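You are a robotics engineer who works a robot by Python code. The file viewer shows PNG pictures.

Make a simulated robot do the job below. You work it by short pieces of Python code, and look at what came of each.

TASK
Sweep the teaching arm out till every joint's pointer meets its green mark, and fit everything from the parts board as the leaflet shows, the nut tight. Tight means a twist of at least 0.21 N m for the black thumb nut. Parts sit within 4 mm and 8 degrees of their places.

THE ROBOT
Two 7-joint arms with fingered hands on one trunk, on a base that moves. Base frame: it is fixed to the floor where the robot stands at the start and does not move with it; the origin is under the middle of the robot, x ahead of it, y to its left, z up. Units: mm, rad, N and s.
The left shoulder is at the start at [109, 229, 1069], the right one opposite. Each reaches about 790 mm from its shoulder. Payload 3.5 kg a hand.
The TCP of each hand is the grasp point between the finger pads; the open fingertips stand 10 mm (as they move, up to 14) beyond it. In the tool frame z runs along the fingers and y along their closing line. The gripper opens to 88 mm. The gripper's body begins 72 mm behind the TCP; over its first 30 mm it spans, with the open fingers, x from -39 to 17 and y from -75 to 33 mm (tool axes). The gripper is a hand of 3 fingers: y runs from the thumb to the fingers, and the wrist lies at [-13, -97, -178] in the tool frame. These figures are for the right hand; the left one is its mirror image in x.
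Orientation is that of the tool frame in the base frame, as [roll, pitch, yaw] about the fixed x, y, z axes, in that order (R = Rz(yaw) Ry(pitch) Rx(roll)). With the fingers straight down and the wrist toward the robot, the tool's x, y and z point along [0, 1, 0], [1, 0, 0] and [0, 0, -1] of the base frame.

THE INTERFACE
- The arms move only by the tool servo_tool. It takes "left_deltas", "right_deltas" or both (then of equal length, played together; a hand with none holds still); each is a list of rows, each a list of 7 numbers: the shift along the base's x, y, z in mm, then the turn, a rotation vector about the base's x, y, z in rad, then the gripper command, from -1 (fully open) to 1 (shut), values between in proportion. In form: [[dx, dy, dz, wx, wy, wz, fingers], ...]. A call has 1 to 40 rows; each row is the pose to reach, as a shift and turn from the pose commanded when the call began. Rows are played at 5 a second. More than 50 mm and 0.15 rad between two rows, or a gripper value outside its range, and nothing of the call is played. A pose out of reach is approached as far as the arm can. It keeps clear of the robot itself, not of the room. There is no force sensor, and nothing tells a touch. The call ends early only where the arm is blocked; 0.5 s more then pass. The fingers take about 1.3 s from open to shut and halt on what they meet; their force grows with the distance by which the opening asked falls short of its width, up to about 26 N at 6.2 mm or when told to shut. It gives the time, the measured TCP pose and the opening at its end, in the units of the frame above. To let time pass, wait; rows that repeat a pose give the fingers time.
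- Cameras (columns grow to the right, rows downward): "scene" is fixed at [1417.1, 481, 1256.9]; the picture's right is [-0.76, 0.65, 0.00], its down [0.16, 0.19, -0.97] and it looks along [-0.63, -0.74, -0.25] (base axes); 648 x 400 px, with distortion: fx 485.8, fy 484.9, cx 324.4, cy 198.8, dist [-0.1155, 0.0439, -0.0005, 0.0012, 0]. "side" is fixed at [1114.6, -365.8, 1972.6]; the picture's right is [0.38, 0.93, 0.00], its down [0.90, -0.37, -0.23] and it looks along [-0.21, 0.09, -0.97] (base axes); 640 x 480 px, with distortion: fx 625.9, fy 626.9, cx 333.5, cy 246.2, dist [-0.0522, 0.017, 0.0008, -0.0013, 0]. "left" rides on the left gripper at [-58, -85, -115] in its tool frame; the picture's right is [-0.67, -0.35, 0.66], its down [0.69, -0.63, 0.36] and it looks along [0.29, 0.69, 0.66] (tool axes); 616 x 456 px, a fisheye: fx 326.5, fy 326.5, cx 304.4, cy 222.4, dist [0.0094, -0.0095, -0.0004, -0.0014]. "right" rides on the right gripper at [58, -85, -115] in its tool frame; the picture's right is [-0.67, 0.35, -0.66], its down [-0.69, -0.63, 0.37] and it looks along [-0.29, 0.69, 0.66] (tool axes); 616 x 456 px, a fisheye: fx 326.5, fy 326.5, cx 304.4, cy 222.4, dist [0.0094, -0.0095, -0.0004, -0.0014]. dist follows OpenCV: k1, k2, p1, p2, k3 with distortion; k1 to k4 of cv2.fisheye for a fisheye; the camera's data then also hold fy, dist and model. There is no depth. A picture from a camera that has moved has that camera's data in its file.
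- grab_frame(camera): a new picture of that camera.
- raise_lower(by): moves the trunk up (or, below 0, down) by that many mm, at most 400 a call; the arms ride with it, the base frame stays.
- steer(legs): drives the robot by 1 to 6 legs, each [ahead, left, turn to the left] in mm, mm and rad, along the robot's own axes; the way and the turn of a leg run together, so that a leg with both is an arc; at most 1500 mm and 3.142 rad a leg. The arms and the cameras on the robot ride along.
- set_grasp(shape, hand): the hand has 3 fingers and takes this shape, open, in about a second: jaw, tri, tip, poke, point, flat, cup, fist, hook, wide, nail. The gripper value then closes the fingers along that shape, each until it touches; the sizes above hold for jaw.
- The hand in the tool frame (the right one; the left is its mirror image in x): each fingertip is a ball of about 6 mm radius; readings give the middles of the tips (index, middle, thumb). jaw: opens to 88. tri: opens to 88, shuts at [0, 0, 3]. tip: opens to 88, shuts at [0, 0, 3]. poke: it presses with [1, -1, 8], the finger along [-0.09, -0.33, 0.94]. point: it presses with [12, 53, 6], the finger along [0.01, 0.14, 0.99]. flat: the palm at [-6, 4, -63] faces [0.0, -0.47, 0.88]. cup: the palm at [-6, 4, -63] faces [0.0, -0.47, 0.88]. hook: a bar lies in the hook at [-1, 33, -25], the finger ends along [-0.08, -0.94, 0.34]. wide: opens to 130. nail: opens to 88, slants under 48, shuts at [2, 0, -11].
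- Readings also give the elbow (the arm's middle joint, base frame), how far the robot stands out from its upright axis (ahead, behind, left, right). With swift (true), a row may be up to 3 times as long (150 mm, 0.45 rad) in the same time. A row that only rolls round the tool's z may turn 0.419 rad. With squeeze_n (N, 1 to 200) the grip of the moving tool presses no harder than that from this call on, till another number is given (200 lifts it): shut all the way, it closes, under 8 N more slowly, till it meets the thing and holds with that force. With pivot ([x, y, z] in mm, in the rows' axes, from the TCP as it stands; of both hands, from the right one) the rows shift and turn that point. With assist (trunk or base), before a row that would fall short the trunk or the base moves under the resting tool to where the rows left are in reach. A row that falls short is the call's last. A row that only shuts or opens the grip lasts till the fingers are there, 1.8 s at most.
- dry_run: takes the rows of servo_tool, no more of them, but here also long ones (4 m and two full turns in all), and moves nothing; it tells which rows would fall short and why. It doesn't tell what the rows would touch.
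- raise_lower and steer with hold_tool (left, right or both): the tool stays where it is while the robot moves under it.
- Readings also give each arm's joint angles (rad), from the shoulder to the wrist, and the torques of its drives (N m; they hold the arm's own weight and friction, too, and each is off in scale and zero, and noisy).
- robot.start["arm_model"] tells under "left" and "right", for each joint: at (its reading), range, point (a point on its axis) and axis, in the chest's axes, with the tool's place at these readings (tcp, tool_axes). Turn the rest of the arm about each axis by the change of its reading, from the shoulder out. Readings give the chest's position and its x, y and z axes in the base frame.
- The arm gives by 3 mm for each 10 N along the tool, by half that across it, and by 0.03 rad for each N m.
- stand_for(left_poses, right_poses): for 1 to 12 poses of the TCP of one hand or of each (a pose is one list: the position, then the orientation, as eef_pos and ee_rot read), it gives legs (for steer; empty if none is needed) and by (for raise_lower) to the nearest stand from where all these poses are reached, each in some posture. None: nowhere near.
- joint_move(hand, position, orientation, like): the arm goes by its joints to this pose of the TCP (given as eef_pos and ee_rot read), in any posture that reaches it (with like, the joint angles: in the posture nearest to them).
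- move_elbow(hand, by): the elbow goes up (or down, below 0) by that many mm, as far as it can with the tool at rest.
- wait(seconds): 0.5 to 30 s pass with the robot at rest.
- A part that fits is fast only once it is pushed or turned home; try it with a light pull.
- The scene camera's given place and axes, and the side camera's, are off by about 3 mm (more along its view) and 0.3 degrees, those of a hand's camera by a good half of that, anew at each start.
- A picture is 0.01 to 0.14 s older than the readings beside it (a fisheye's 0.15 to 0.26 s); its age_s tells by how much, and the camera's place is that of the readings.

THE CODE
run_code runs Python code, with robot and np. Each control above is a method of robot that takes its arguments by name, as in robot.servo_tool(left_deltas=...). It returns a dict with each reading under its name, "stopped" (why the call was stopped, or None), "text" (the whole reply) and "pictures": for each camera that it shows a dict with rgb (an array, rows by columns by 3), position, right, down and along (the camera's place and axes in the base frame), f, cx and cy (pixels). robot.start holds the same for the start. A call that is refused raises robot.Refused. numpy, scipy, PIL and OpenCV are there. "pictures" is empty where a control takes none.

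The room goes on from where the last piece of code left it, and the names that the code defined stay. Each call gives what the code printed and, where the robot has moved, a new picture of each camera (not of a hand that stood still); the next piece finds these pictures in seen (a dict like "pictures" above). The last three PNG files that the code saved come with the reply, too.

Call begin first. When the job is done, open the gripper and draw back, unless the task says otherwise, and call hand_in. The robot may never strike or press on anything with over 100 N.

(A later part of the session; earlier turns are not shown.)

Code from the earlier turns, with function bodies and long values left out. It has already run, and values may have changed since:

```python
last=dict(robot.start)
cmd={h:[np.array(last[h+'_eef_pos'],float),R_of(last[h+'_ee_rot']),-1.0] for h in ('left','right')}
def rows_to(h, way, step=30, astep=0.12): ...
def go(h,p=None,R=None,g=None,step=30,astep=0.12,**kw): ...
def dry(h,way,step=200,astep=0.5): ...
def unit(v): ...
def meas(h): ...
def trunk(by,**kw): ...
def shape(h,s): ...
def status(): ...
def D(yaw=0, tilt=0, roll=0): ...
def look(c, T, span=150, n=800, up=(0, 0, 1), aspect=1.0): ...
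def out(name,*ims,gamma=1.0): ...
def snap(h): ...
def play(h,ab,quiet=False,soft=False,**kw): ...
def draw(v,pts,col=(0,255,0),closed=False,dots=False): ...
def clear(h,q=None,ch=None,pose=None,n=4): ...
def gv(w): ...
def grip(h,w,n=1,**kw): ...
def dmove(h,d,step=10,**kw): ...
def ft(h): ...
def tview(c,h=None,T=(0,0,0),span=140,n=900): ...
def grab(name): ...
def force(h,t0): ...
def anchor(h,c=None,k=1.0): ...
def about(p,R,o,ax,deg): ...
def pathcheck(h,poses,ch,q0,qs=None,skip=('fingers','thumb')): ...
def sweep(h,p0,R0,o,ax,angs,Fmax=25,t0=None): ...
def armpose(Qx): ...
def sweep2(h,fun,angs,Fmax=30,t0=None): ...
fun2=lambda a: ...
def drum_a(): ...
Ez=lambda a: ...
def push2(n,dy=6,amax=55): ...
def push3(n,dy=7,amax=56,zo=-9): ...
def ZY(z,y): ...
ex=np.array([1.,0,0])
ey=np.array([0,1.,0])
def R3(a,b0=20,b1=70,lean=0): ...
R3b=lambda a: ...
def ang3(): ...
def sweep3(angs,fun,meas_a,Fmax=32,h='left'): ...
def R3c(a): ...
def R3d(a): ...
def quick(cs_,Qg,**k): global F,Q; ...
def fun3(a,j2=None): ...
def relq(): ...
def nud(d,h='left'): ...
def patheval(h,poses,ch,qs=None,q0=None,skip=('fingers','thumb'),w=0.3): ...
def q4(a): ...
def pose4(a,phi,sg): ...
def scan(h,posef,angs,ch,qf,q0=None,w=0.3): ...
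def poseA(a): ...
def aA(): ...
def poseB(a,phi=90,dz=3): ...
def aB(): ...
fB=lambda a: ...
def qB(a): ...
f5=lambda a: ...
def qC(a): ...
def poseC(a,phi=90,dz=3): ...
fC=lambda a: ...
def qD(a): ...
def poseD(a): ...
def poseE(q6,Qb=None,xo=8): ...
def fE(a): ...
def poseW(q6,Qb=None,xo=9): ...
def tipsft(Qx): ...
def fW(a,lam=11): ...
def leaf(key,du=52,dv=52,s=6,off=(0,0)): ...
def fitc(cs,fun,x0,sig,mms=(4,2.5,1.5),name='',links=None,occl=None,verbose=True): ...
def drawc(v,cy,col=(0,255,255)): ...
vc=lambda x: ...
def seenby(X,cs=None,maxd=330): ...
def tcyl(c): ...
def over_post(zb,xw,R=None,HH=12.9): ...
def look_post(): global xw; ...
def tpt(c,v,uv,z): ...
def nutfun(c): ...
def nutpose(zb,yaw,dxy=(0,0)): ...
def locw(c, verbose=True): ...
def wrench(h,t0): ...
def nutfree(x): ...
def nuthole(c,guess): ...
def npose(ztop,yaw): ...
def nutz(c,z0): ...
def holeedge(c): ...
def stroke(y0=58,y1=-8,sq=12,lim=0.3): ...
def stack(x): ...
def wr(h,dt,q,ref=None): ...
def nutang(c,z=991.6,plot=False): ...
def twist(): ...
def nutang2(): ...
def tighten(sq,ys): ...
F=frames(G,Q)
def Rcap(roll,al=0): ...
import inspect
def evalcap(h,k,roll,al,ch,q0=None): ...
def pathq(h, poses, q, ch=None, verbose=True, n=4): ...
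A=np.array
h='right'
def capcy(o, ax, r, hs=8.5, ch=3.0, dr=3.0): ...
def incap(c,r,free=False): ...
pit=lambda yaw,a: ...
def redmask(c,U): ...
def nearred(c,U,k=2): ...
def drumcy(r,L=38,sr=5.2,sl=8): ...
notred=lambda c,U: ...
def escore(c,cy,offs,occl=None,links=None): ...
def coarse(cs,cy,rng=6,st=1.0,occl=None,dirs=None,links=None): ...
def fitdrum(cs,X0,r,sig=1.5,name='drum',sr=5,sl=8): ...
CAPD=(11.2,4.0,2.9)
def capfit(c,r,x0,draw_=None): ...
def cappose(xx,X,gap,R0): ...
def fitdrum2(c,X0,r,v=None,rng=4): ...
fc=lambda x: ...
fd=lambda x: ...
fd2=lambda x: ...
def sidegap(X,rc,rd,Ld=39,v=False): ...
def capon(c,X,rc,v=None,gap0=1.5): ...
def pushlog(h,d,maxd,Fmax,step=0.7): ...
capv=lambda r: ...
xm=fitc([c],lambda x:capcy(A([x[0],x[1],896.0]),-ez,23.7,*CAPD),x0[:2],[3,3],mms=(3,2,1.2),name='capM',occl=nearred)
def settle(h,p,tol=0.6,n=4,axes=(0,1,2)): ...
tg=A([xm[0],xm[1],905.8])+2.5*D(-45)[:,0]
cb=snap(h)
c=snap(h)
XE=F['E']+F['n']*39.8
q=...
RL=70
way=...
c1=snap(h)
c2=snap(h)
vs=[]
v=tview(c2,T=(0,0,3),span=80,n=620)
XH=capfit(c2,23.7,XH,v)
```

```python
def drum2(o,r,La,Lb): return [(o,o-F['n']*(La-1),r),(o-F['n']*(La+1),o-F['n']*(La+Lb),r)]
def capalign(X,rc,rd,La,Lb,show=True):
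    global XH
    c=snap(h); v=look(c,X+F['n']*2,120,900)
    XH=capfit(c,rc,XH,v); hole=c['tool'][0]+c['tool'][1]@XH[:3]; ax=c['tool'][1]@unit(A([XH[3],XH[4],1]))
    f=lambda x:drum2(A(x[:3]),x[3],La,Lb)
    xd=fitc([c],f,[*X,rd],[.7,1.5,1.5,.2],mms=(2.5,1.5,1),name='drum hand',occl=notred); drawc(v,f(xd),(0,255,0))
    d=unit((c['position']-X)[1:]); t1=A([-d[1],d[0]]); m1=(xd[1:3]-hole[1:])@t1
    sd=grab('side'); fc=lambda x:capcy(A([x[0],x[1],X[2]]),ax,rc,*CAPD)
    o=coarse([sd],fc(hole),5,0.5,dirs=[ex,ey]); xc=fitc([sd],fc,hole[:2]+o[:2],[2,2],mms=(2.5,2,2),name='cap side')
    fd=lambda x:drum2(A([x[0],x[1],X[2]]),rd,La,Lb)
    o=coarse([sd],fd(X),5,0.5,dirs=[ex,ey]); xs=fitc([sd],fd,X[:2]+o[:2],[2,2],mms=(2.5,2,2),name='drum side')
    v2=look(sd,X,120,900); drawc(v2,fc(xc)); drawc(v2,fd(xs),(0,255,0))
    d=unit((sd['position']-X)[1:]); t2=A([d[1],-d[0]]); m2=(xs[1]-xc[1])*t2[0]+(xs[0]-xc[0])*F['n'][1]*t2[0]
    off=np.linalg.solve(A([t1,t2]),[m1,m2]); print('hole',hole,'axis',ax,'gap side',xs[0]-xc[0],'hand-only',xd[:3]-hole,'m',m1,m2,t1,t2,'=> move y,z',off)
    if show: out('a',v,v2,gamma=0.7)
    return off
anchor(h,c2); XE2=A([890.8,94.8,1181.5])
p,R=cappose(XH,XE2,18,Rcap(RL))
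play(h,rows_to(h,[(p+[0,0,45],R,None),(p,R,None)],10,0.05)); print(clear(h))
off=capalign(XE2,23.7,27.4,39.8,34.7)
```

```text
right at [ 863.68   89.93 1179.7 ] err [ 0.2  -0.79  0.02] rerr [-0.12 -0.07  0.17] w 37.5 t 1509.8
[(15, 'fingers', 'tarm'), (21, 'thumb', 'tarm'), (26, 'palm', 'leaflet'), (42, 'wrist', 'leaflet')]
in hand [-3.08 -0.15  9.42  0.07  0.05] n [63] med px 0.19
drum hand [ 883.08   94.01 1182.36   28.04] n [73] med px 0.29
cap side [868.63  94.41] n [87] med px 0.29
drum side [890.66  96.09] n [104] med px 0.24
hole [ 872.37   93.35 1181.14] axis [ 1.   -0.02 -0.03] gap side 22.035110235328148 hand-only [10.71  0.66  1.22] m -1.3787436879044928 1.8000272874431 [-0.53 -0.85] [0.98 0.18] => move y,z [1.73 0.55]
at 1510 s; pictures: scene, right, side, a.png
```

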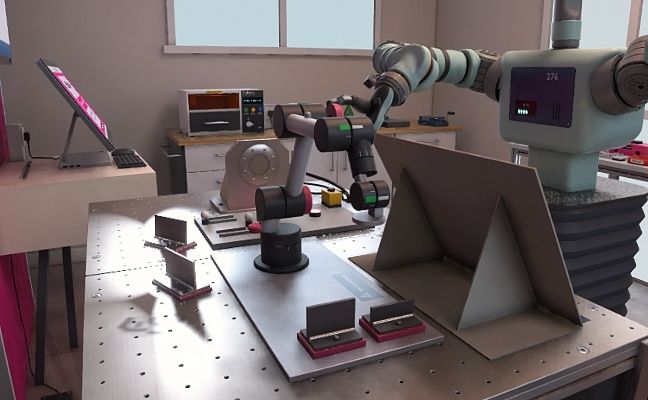

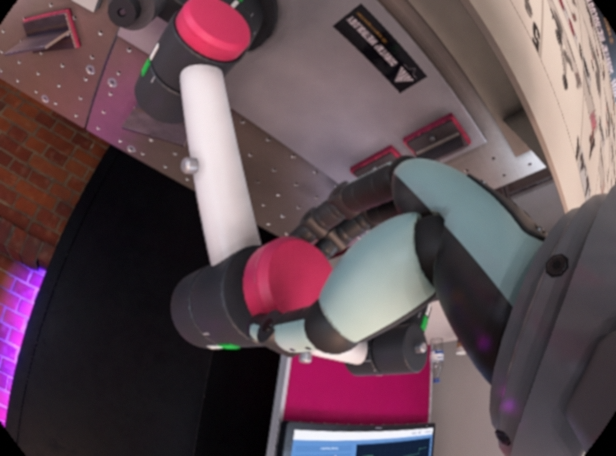

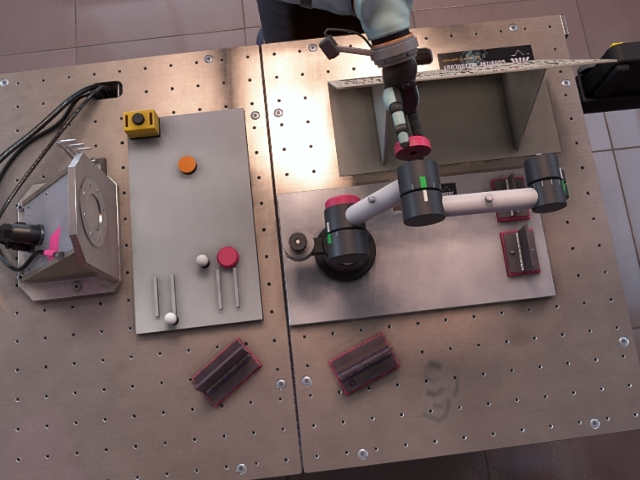

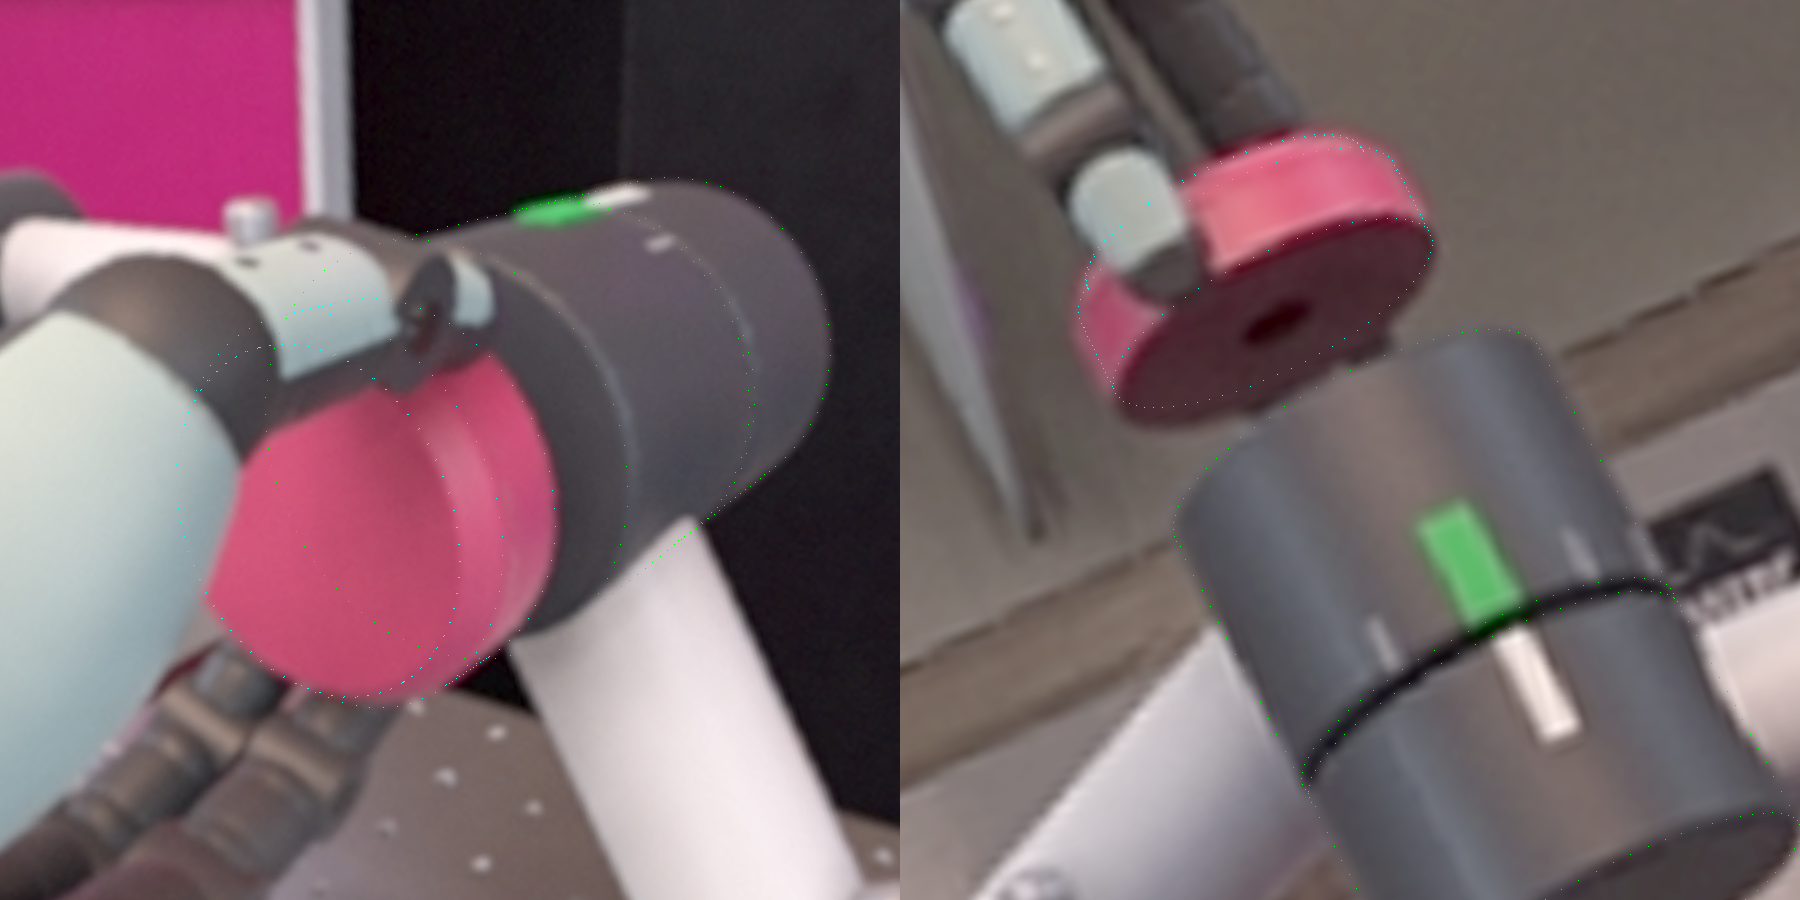

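```python
def capalign(X,rc,rd,La,Lb,show=True):
    global XH,AXW
    c=snap(h); v=look(c,X+F['n']*2,120,900)
    XH=capfit(c,rc,XH,v); hole=c['tool'][0]+c['tool'][1]@XH[:3]; ax=c['tool'][1]@unit(A([XH[3],XH[4],1]))
    f=lambda x:drum2(A(x[:3]),x[3],La,Lb)
    xd=fitc([c],f,[*X,rd],[.7,1.5,1.5,.2],mms=(2.5,1.5,1),name='drum hand',occl=notred); drawc(v,f(xd),(0,255,0))
    d=unit((c['position']-X)[1:]); t1=A([-d[1],d[0]]); m1=(xd[1:3]-hole[1:])@t1
    sd=grab('side'); fc=lambda x:capcy(A([x[0],x[1],X[2]]),unit(A([1,x[2],x[3]])),rc,*CAPD)
    best=None
    for dz in (-0.06,0,0.06):
        x0=A([hole[0],hole[1],ax[1],ax[2]+dz]); o=coarse([sd],fc(x0),5,0.5,dirs=[ex,ey]); s=escore(sd,fc(x0),o[None])[0]
        if best is None or s>best[0]: best=(s,x0+[o[0],o[1],0,0])
    xc=fitc([sd],fc,best[1],[2,2,.05,.08],mms=(2.5,2,2),name='cap side'); AXW=unit(A([1,xc[2],xc[3]]))
    fd=lambda x:drum2(A([x[0],x[1],X[2]]),rd,La,Lb)
    o=coarse([sd],fd(X),5,0.5,dirs=[ex,ey]); xs=fitc([sd],fd,X[:2]+o[:2],[2,2],mms=(2.5,2,2),name='drum side')
    v2=look(sd,X,120,900); drawc(v2,fc(xc)); drawc(v2,fd(xs),(0,255,0)); draw(v2,A([[xc[0],xc[1],X[2]]]),(255,255,0),dots=True)
    d=unit((sd['position']-X)[1:]); t2=A([d[1],-d[0]]); m2=(xs[1]-xc[1])*t2[0]+(xs[0]-xc[0])*F['n'][1]*t2[0]
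    off=np.linalg.solve(A([t1,t2]),[m1,m2]); print('hole',hole,'axis',ax,AXW,'gap side',xs[0]-xc[0],'hand-only',xd[:3]-hole,'m',m1,m2,'=> move y,z',off)
    if show: out('a',v,v2,gamma=0.7)
    return off
dmove(h,[6,1.7,0.5],step=3)
off=capalign(XE2,23.7,27.4,39.8,34.7)
```

```text
right at [ 868.96   91.12 1180.2 ] err [-0.53 -1.3   0.02] rerr [-0.07 -0.02  0.14] w 37.4 t 1511.2
in hand [-4.08 -0.    9.35  0.01  0.02] n [49] med px 0.29
drum hand [ 883.74   92.89 1182.54   27.85] n [71] med px 0.34
cap side [873.61  96.57   0.03  -0.01] n [96] med px 0.38
drum side [890.59  96.09] n [105] med px 0.25
hole [ 878.54   95.59 1182.37] axis [1.   0.02 0.02] [ 1.    0.03 -0.01] gap side 16.98538309675928 hand-only [ 5.21 -2.7   0.17] m 1.3175049793610305 -0.3627000604897179 => move y,z [-0.1 -1.5]
at 1512 s; pictures: scene, right, side, a.png
```

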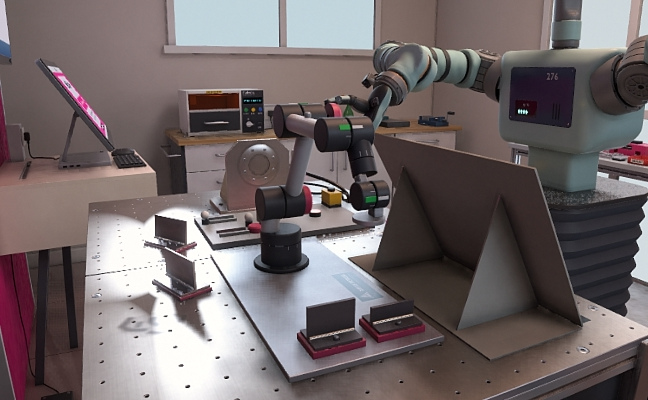

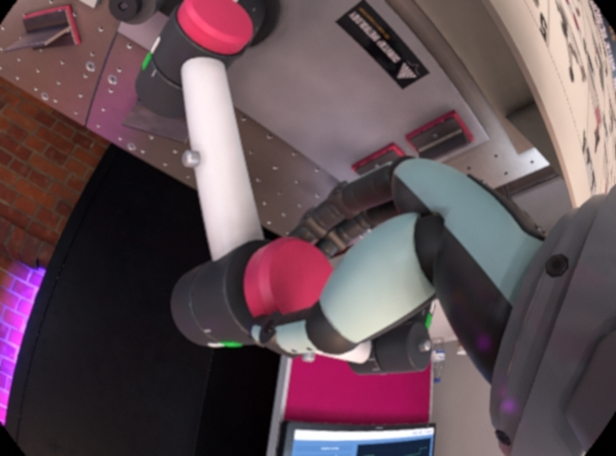

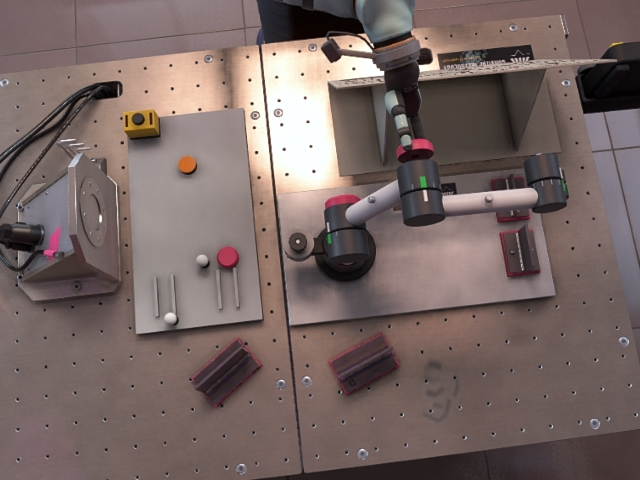

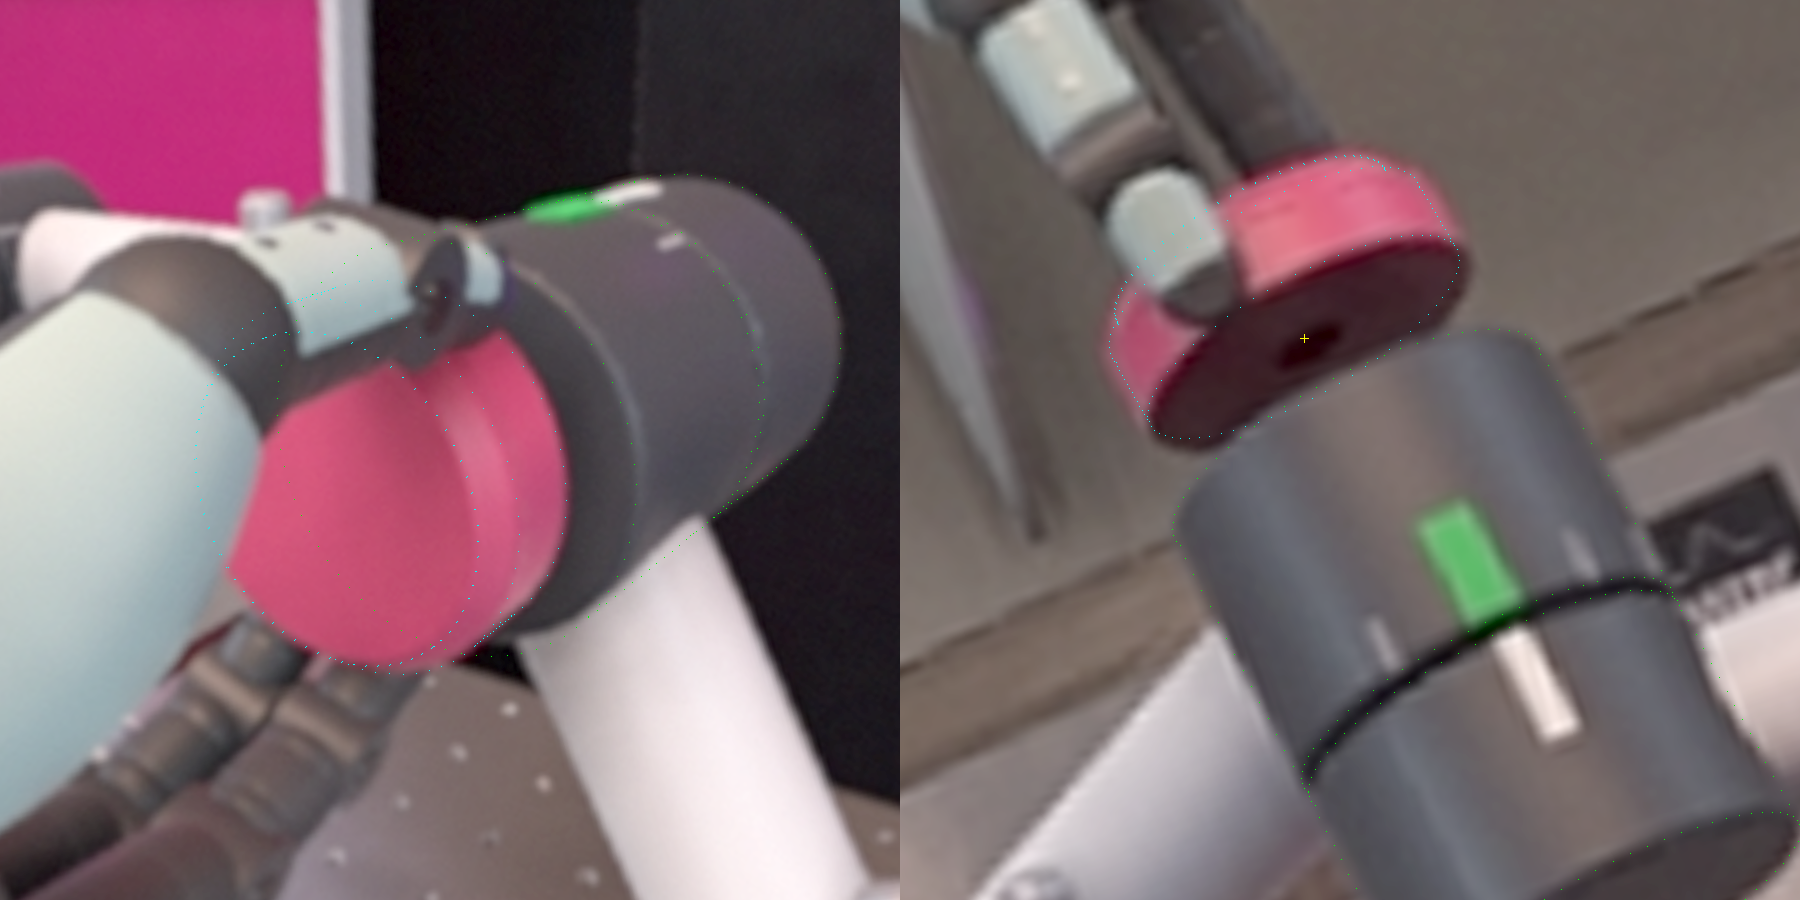

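```python
dmove(h,[4,0,-0.7],step=2)
t0=pushlog(h,-F['n'],16,6.5,1.0)
c=snap(h); v=look(c,XE2+F['n']*2,120,900); XH2=capfit(c,23.7,XH,v)
sd=grab('side'); out('a',v,look(sd,XE2,120,900),gamma=0.7); ft(h)
```

```text
right at [ 872.08   90.76 1180.8 ] err [-1.41 -1.66  1.32] rerr [-0.07 -0.02  0.19] w 37.4 t 1512.4
[(1.0, -1.1, 1.5), (2.0, 2.5, 2.3), (3.0, 1.0, 2.3), (4.0, 4.4, 2.5), (5.0, 4.9, 2.8), (6.0, 7.3, 2.5)] at [ 874.63   92.01 1178.6 ]
in hand [-3.81  0.51  9.3   0.04  0.04] n [58] med px 0.21
right tips [[5.0, 23.0, 3.5], [-9.2, 25.0, 2.8], [-0.5, -27.5, 3.0]] w 37.7 tq [15.11, 5.5, 5.94, -1.91, -0.97, -0.08, -0.2]
at 1515 s; pictures: scene, right, side, a.png
```

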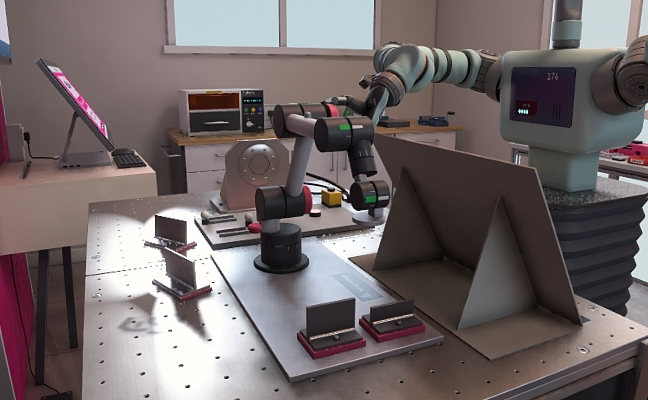

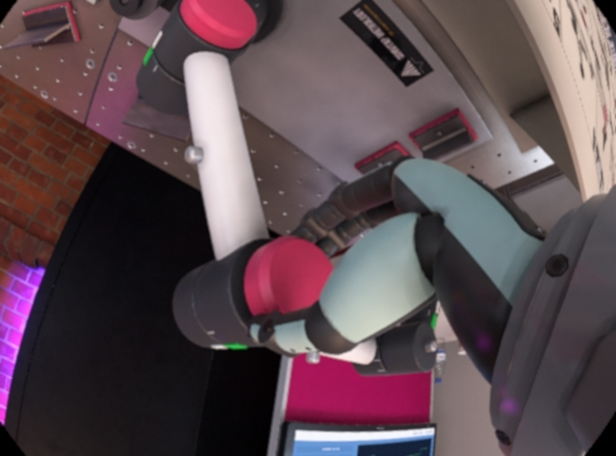

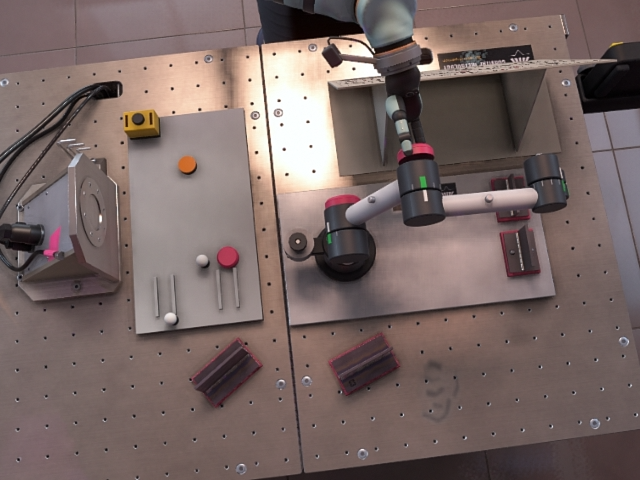

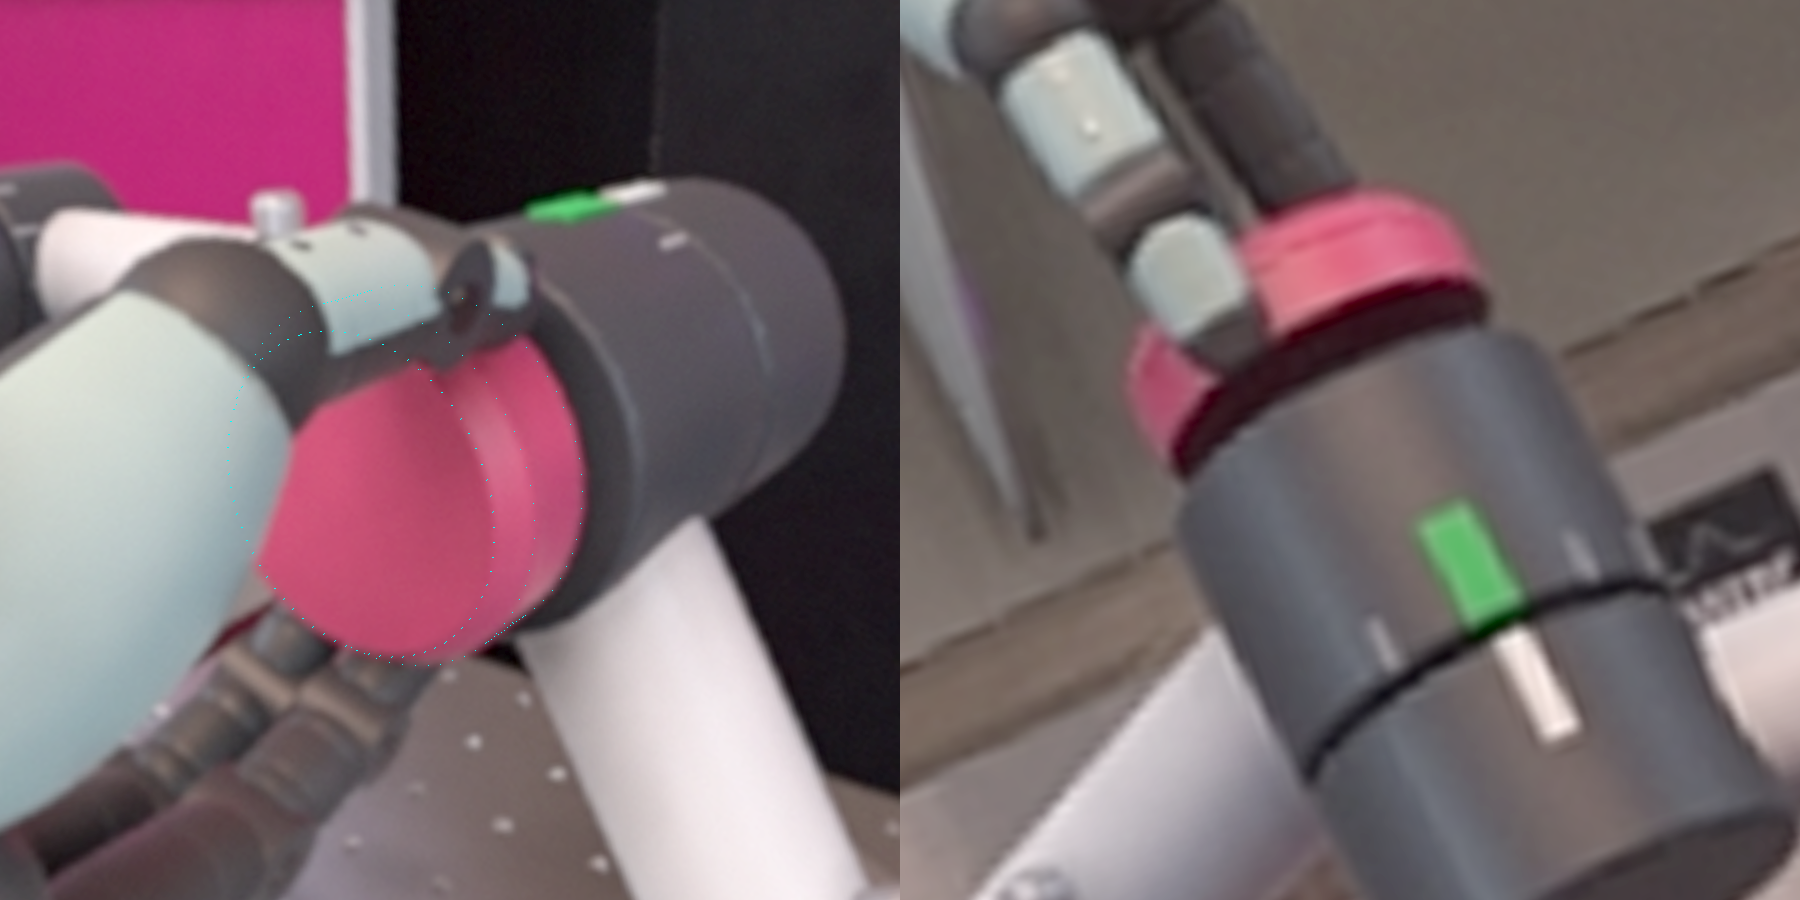

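```python
dmove(h,[-3.5,0,0])
off=capalign(XE2,23.7,27.4,39.8,34.7)
sc=grab('scene'); v=look(sc,XE2,130,1000)
hole=A([881.5,96,1181.5])
drawc(v,capcy(hole,-F['n'],23.7,*CAPD)); drawc(v,drum2(A([890.7,96,1181.5]),27.3,39.8,34.7),(0,255,0))
out('b',look(sc,XE2,130,900),v)
```

```text
right at [ 874.29   92.12 1178.7 ] err [-1.7  -0.26 -0.78] rerr [-0.07 -0.02  0.19] w 37.7 t 1515.8
in hand [-3.75  0.28  9.29  0.03  0.03] n [52] med px 0.25
drum hand [ 890.54   96.12 1180.73   28.85] n [69] med px 0.27
cap side [879.62  97.02   0.02  -0.02] n [88] med px 0.23
drum side [890.6   96.07] n [105] med px 0.23
hole [ 884.48   96.16 1180.76] axis [1. 0. 0.] [ 1.    0.02 -0.02] gap side 10.983447065004725 hand-only [ 6.06 -0.04 -0.03] m 0.05000495815535842 -0.8558046063209448 => move y,z [-0.97  0.55]
at 1516 s; pictures: scene, side, a.png, b.png
```

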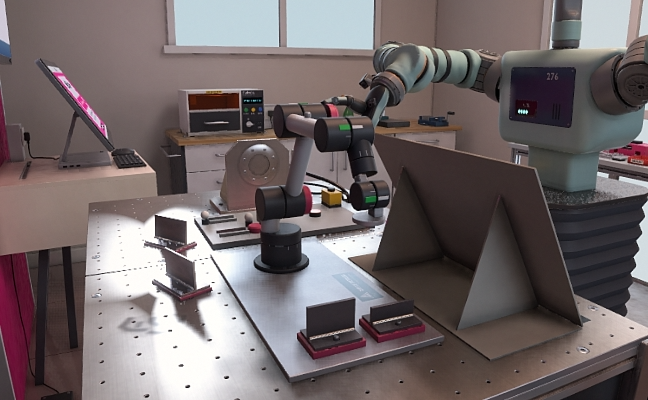

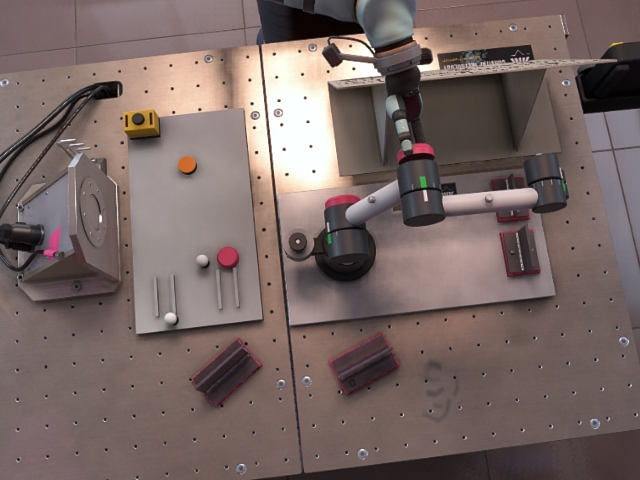

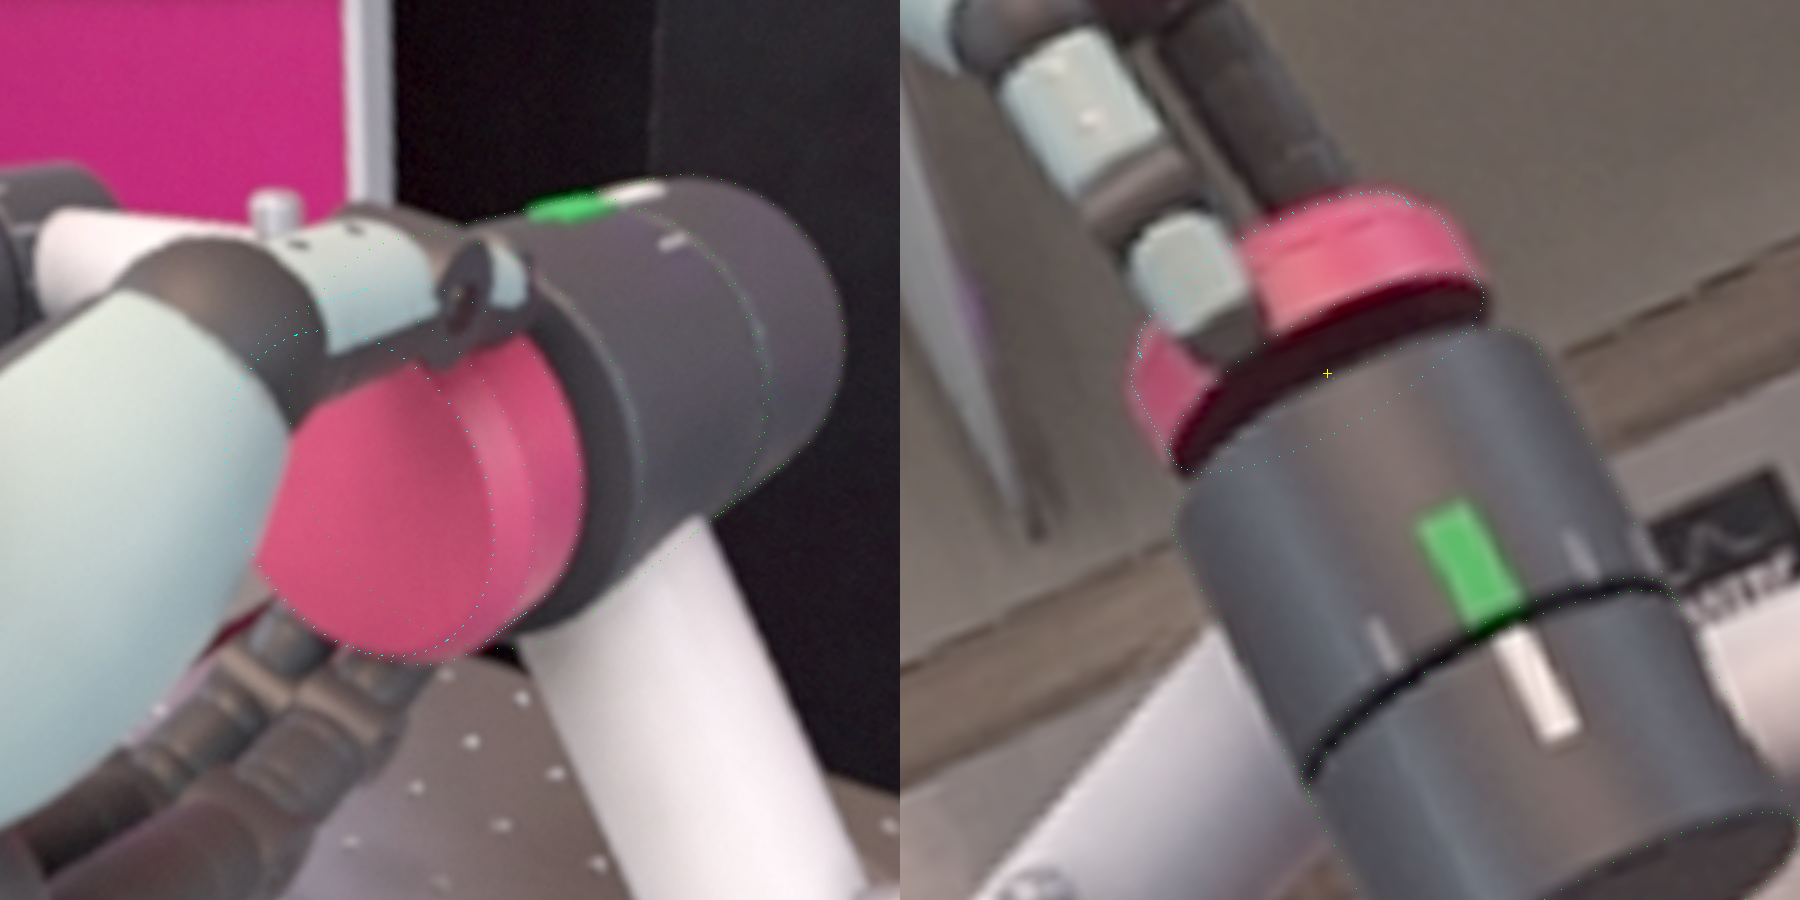

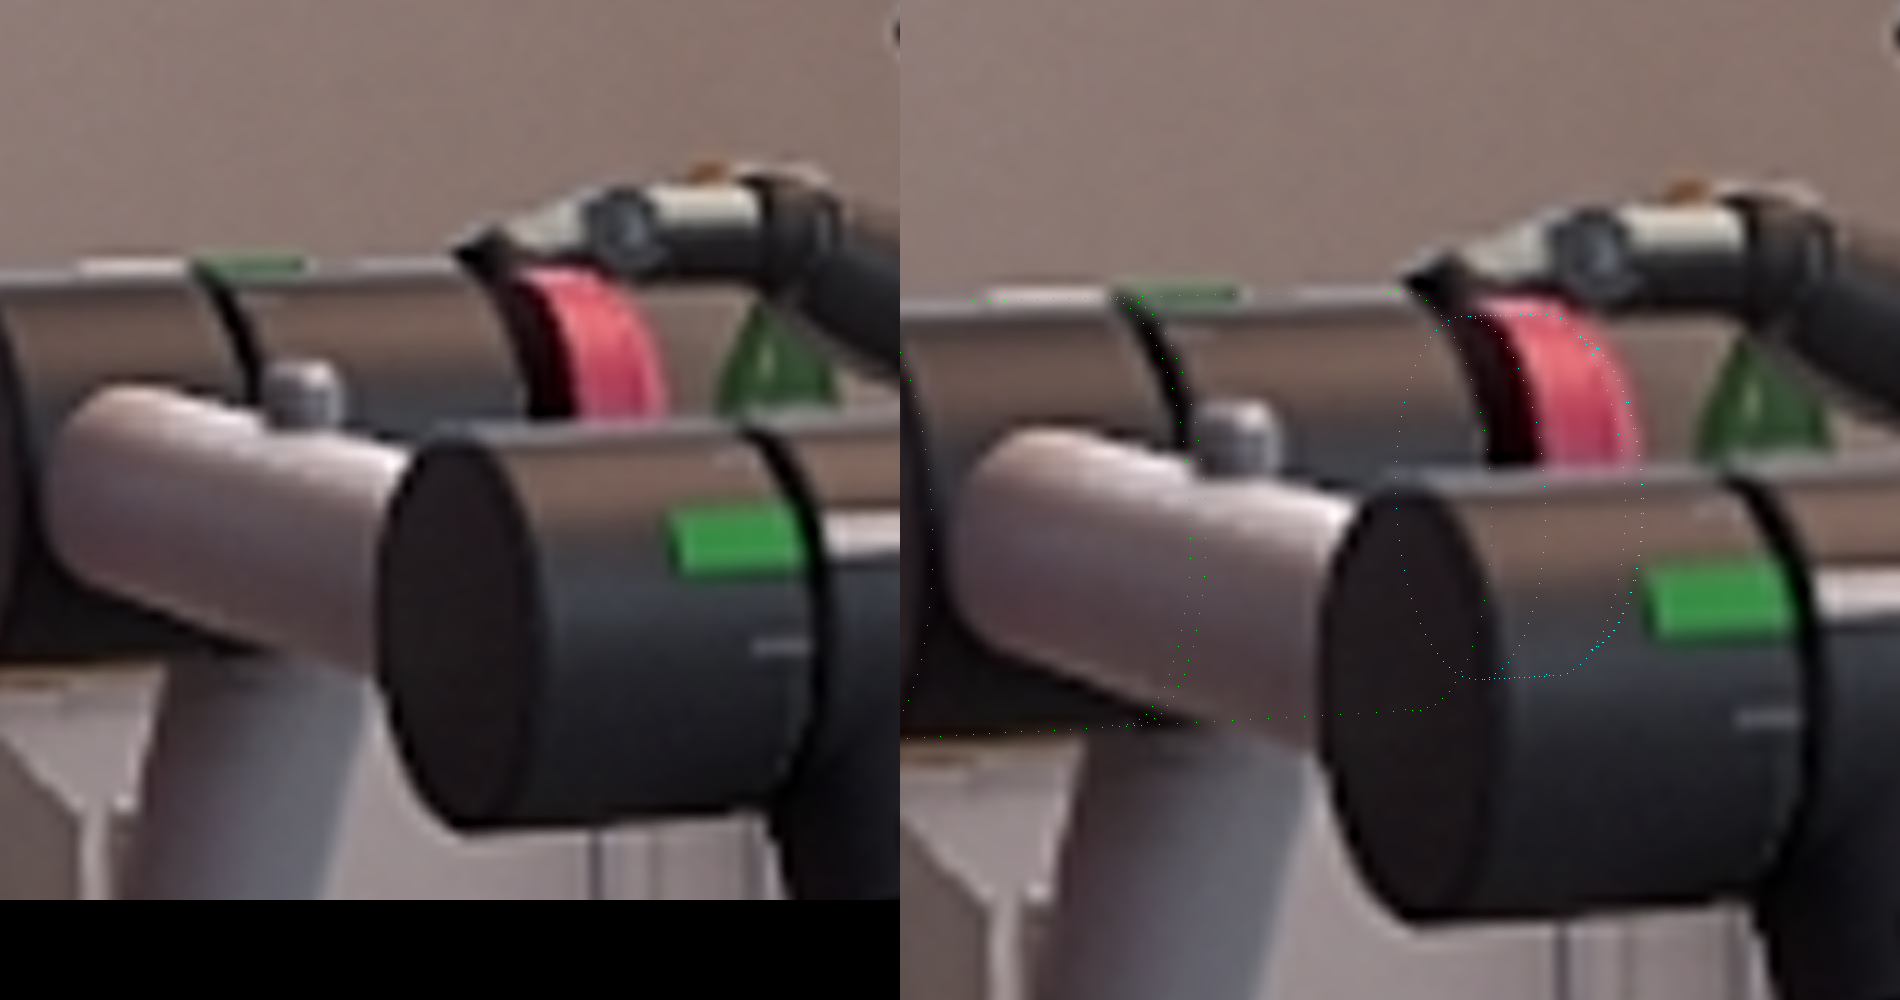

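```python
def seek(h,d,e1,e2,xc,pre=2.5,rads=(0,1.0,1.8,2.6),drop=1.6):
    # cmd is at light contact (measured contact coordinate xc along d); circle until the part drops in
    d=unit(d); p0=cmd[h][0].copy(); log=[]
    for r in rads:
        for a in (np.arange(0,360,45 if r<2 else 36) if r else [0]):
            o=r*(np.cos(np.radians(a))*e1+np.sin(np.radians(a))*e2)
            go(h,p0+o+d*pre,quiet=True); x=meas(h)[0]@d-xc; log.append((r,int(a),float(round(x,1))))
            if x>drop: print(log); return True
    print(log); return False
dmove(h,[-3,0,0],quiet=True); dmove(h,[0,-0.8,-1.3],quiet=True); print(meas(h)[0])
t0=pushlog(h,-F['n'],9,5.5,1.0)
```

```text
[ 871.13   91.53 1179.1 ]
[(1.0, -2.2, 2.3), (2.0, -3.0, 2.9), (3.0, -1.5, 4.8), (4.0, -0.8, 5.4), (5.0, 0.1, 5.8), (6.0, -0.5, 6.9), (7.0, -1.2, 7.2), (8.0, 4.0, 8.4), (9.0, 3.8, 8.6)] at [ 879.72   90.96 1178.  ]
at 1522 s; pictures: scene, right, side
```

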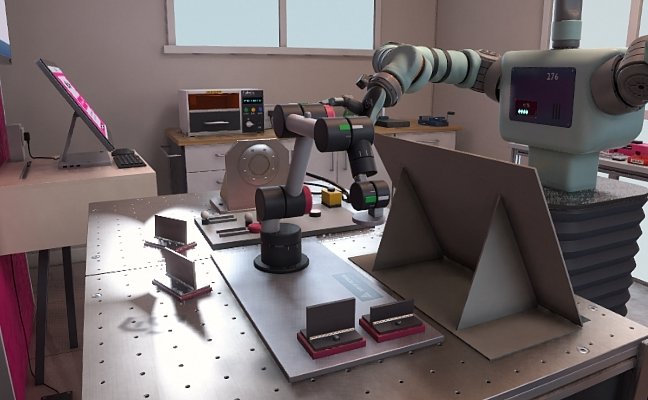

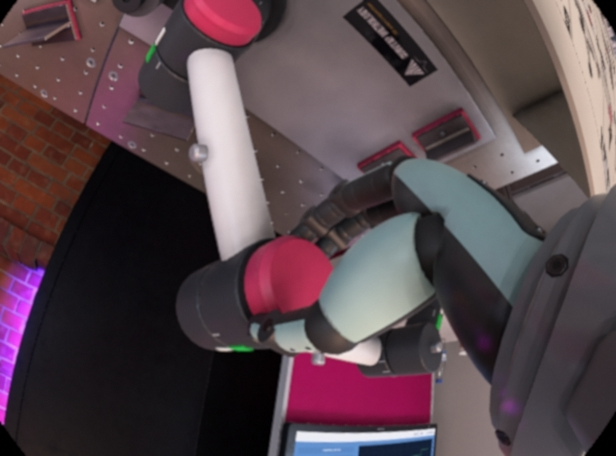

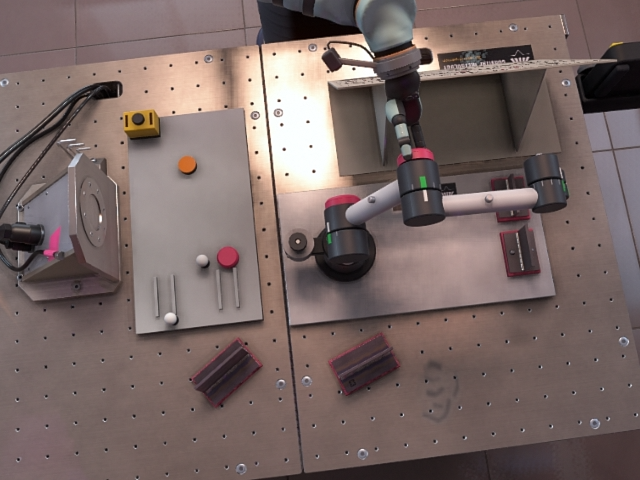

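```python
log=[]
for i in range(8):
    dmove(h,-F['n']*0.8,quiet=True); f=force(h,t0)@-F['n']; xx_=meas(h)[0][0]; log.append((float(round(f,1)),float(xx_.round(1))))
    if f>11.5 or xx_>883: break
print(log)
sd=grab('side'); sc=grab('scene')
fd=lambda x:drum2(A([x[0],x[1],XE2[2]]),27.4,39.8,34.7)+capcy(A([x[0]-x[2],x[1],XE2[2]]),-F['n'],23.7,*CAPD)
xs=fitc([sd],fd,[890.6,96.1,3],[2,2,3],mms=(2.5,2,2),name='drum x,y,gap'); v=look(sd,XE2,120,700); drawc(v,fd(xs))
out('a',v,look(sc,XE2,120,700),gamma=0.8)
```

```text
[(6.5, 879.8), (7.1, 879.9), (10.5, 880.8), (11.9, 881.0)]
drum x,y,gap [890.68  95.97   3.71] n [185] med px 0.25
at 1524 s; pictures: scene, side, a.png
```

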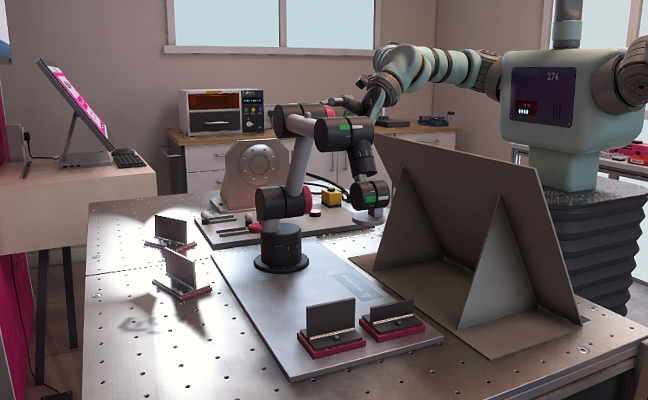

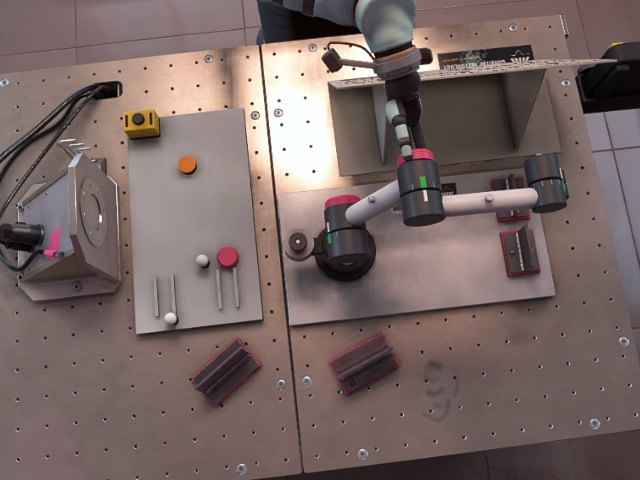

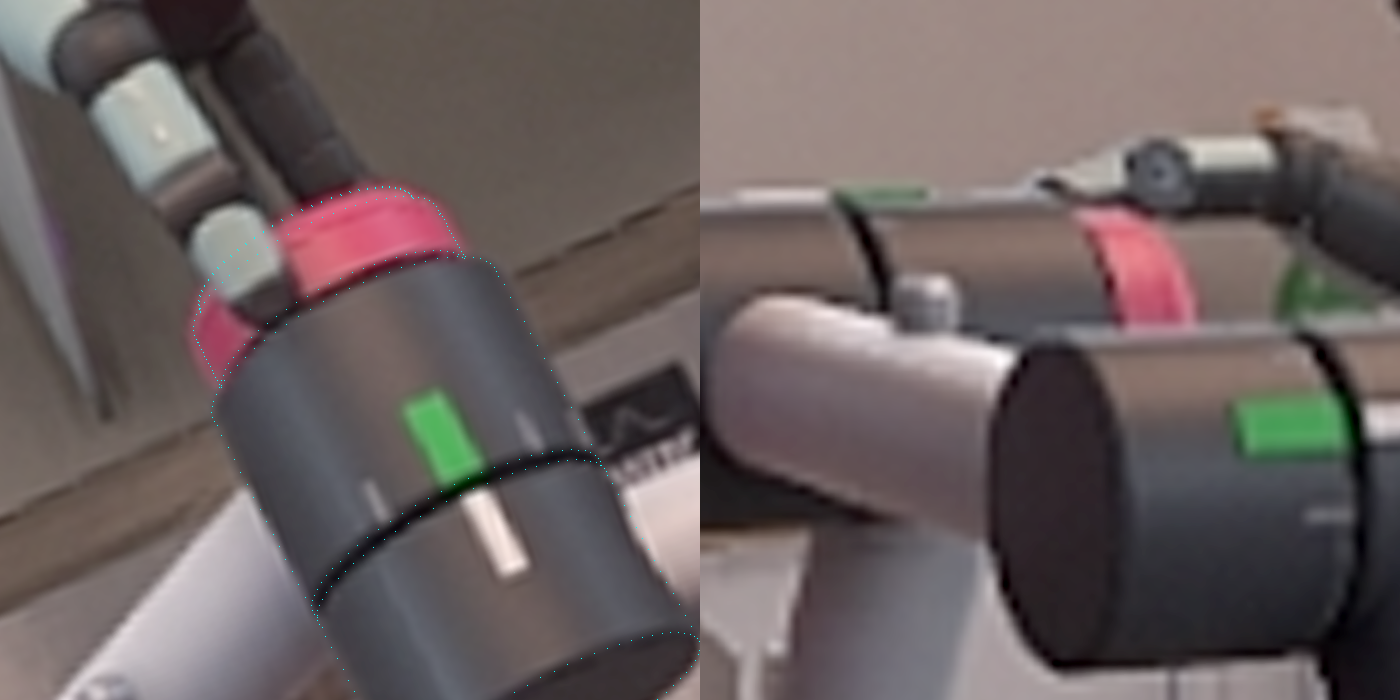

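```python
dmove(h,F['n']*3.5,quiet=True); grip(h,64,2)
go(h,cmd[h][0]+F['n']*24,step=6)
play(h,rows_to(h,[(A([850,60,1235.]),Rcap(RL),None),(A([830,-80,1235.]),Rcap(RL),None),(A([810,-130,1210.]),Rcap(10),None),(A([800,-170,1180.]),pit(70,60),None),(A([800,-190,1160.]),pit(45,25),None),(A([780,-240,1160.]),D(0,10),None)],25,0.12))
print(last[h+'_joint angles'])
shape('left','wide'); 
for w in (130,112,100,90):
    grip('left',w*88/130 if False else w,1) if False else None
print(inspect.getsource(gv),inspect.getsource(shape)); ft('left')
sd=grab('side'); xs=fitc([sd],fd,[890.6,96.1,3],[2,2,3],mms=(2.5,2,2),name='drum x,y,gap'); v=look(sd,XE2,120,700); drawc(v,fd(xs))
out('a',v,look(grab('scene'),XE2,120,700),gamma=0.8)
```

```text
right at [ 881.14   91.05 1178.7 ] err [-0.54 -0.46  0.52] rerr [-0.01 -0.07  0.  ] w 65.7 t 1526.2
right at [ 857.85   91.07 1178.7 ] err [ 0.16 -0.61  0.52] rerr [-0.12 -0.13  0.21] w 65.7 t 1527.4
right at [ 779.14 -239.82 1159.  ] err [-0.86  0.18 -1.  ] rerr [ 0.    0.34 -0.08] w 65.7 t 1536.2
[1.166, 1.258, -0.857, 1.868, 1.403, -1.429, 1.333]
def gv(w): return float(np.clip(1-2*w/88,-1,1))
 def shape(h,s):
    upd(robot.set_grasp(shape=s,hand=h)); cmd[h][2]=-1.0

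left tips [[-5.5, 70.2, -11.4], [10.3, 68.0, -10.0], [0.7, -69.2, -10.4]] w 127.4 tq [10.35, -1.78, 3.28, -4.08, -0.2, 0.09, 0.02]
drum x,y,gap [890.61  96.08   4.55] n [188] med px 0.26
at 1537 s; pictures: scene, right, left, side, a.png
```

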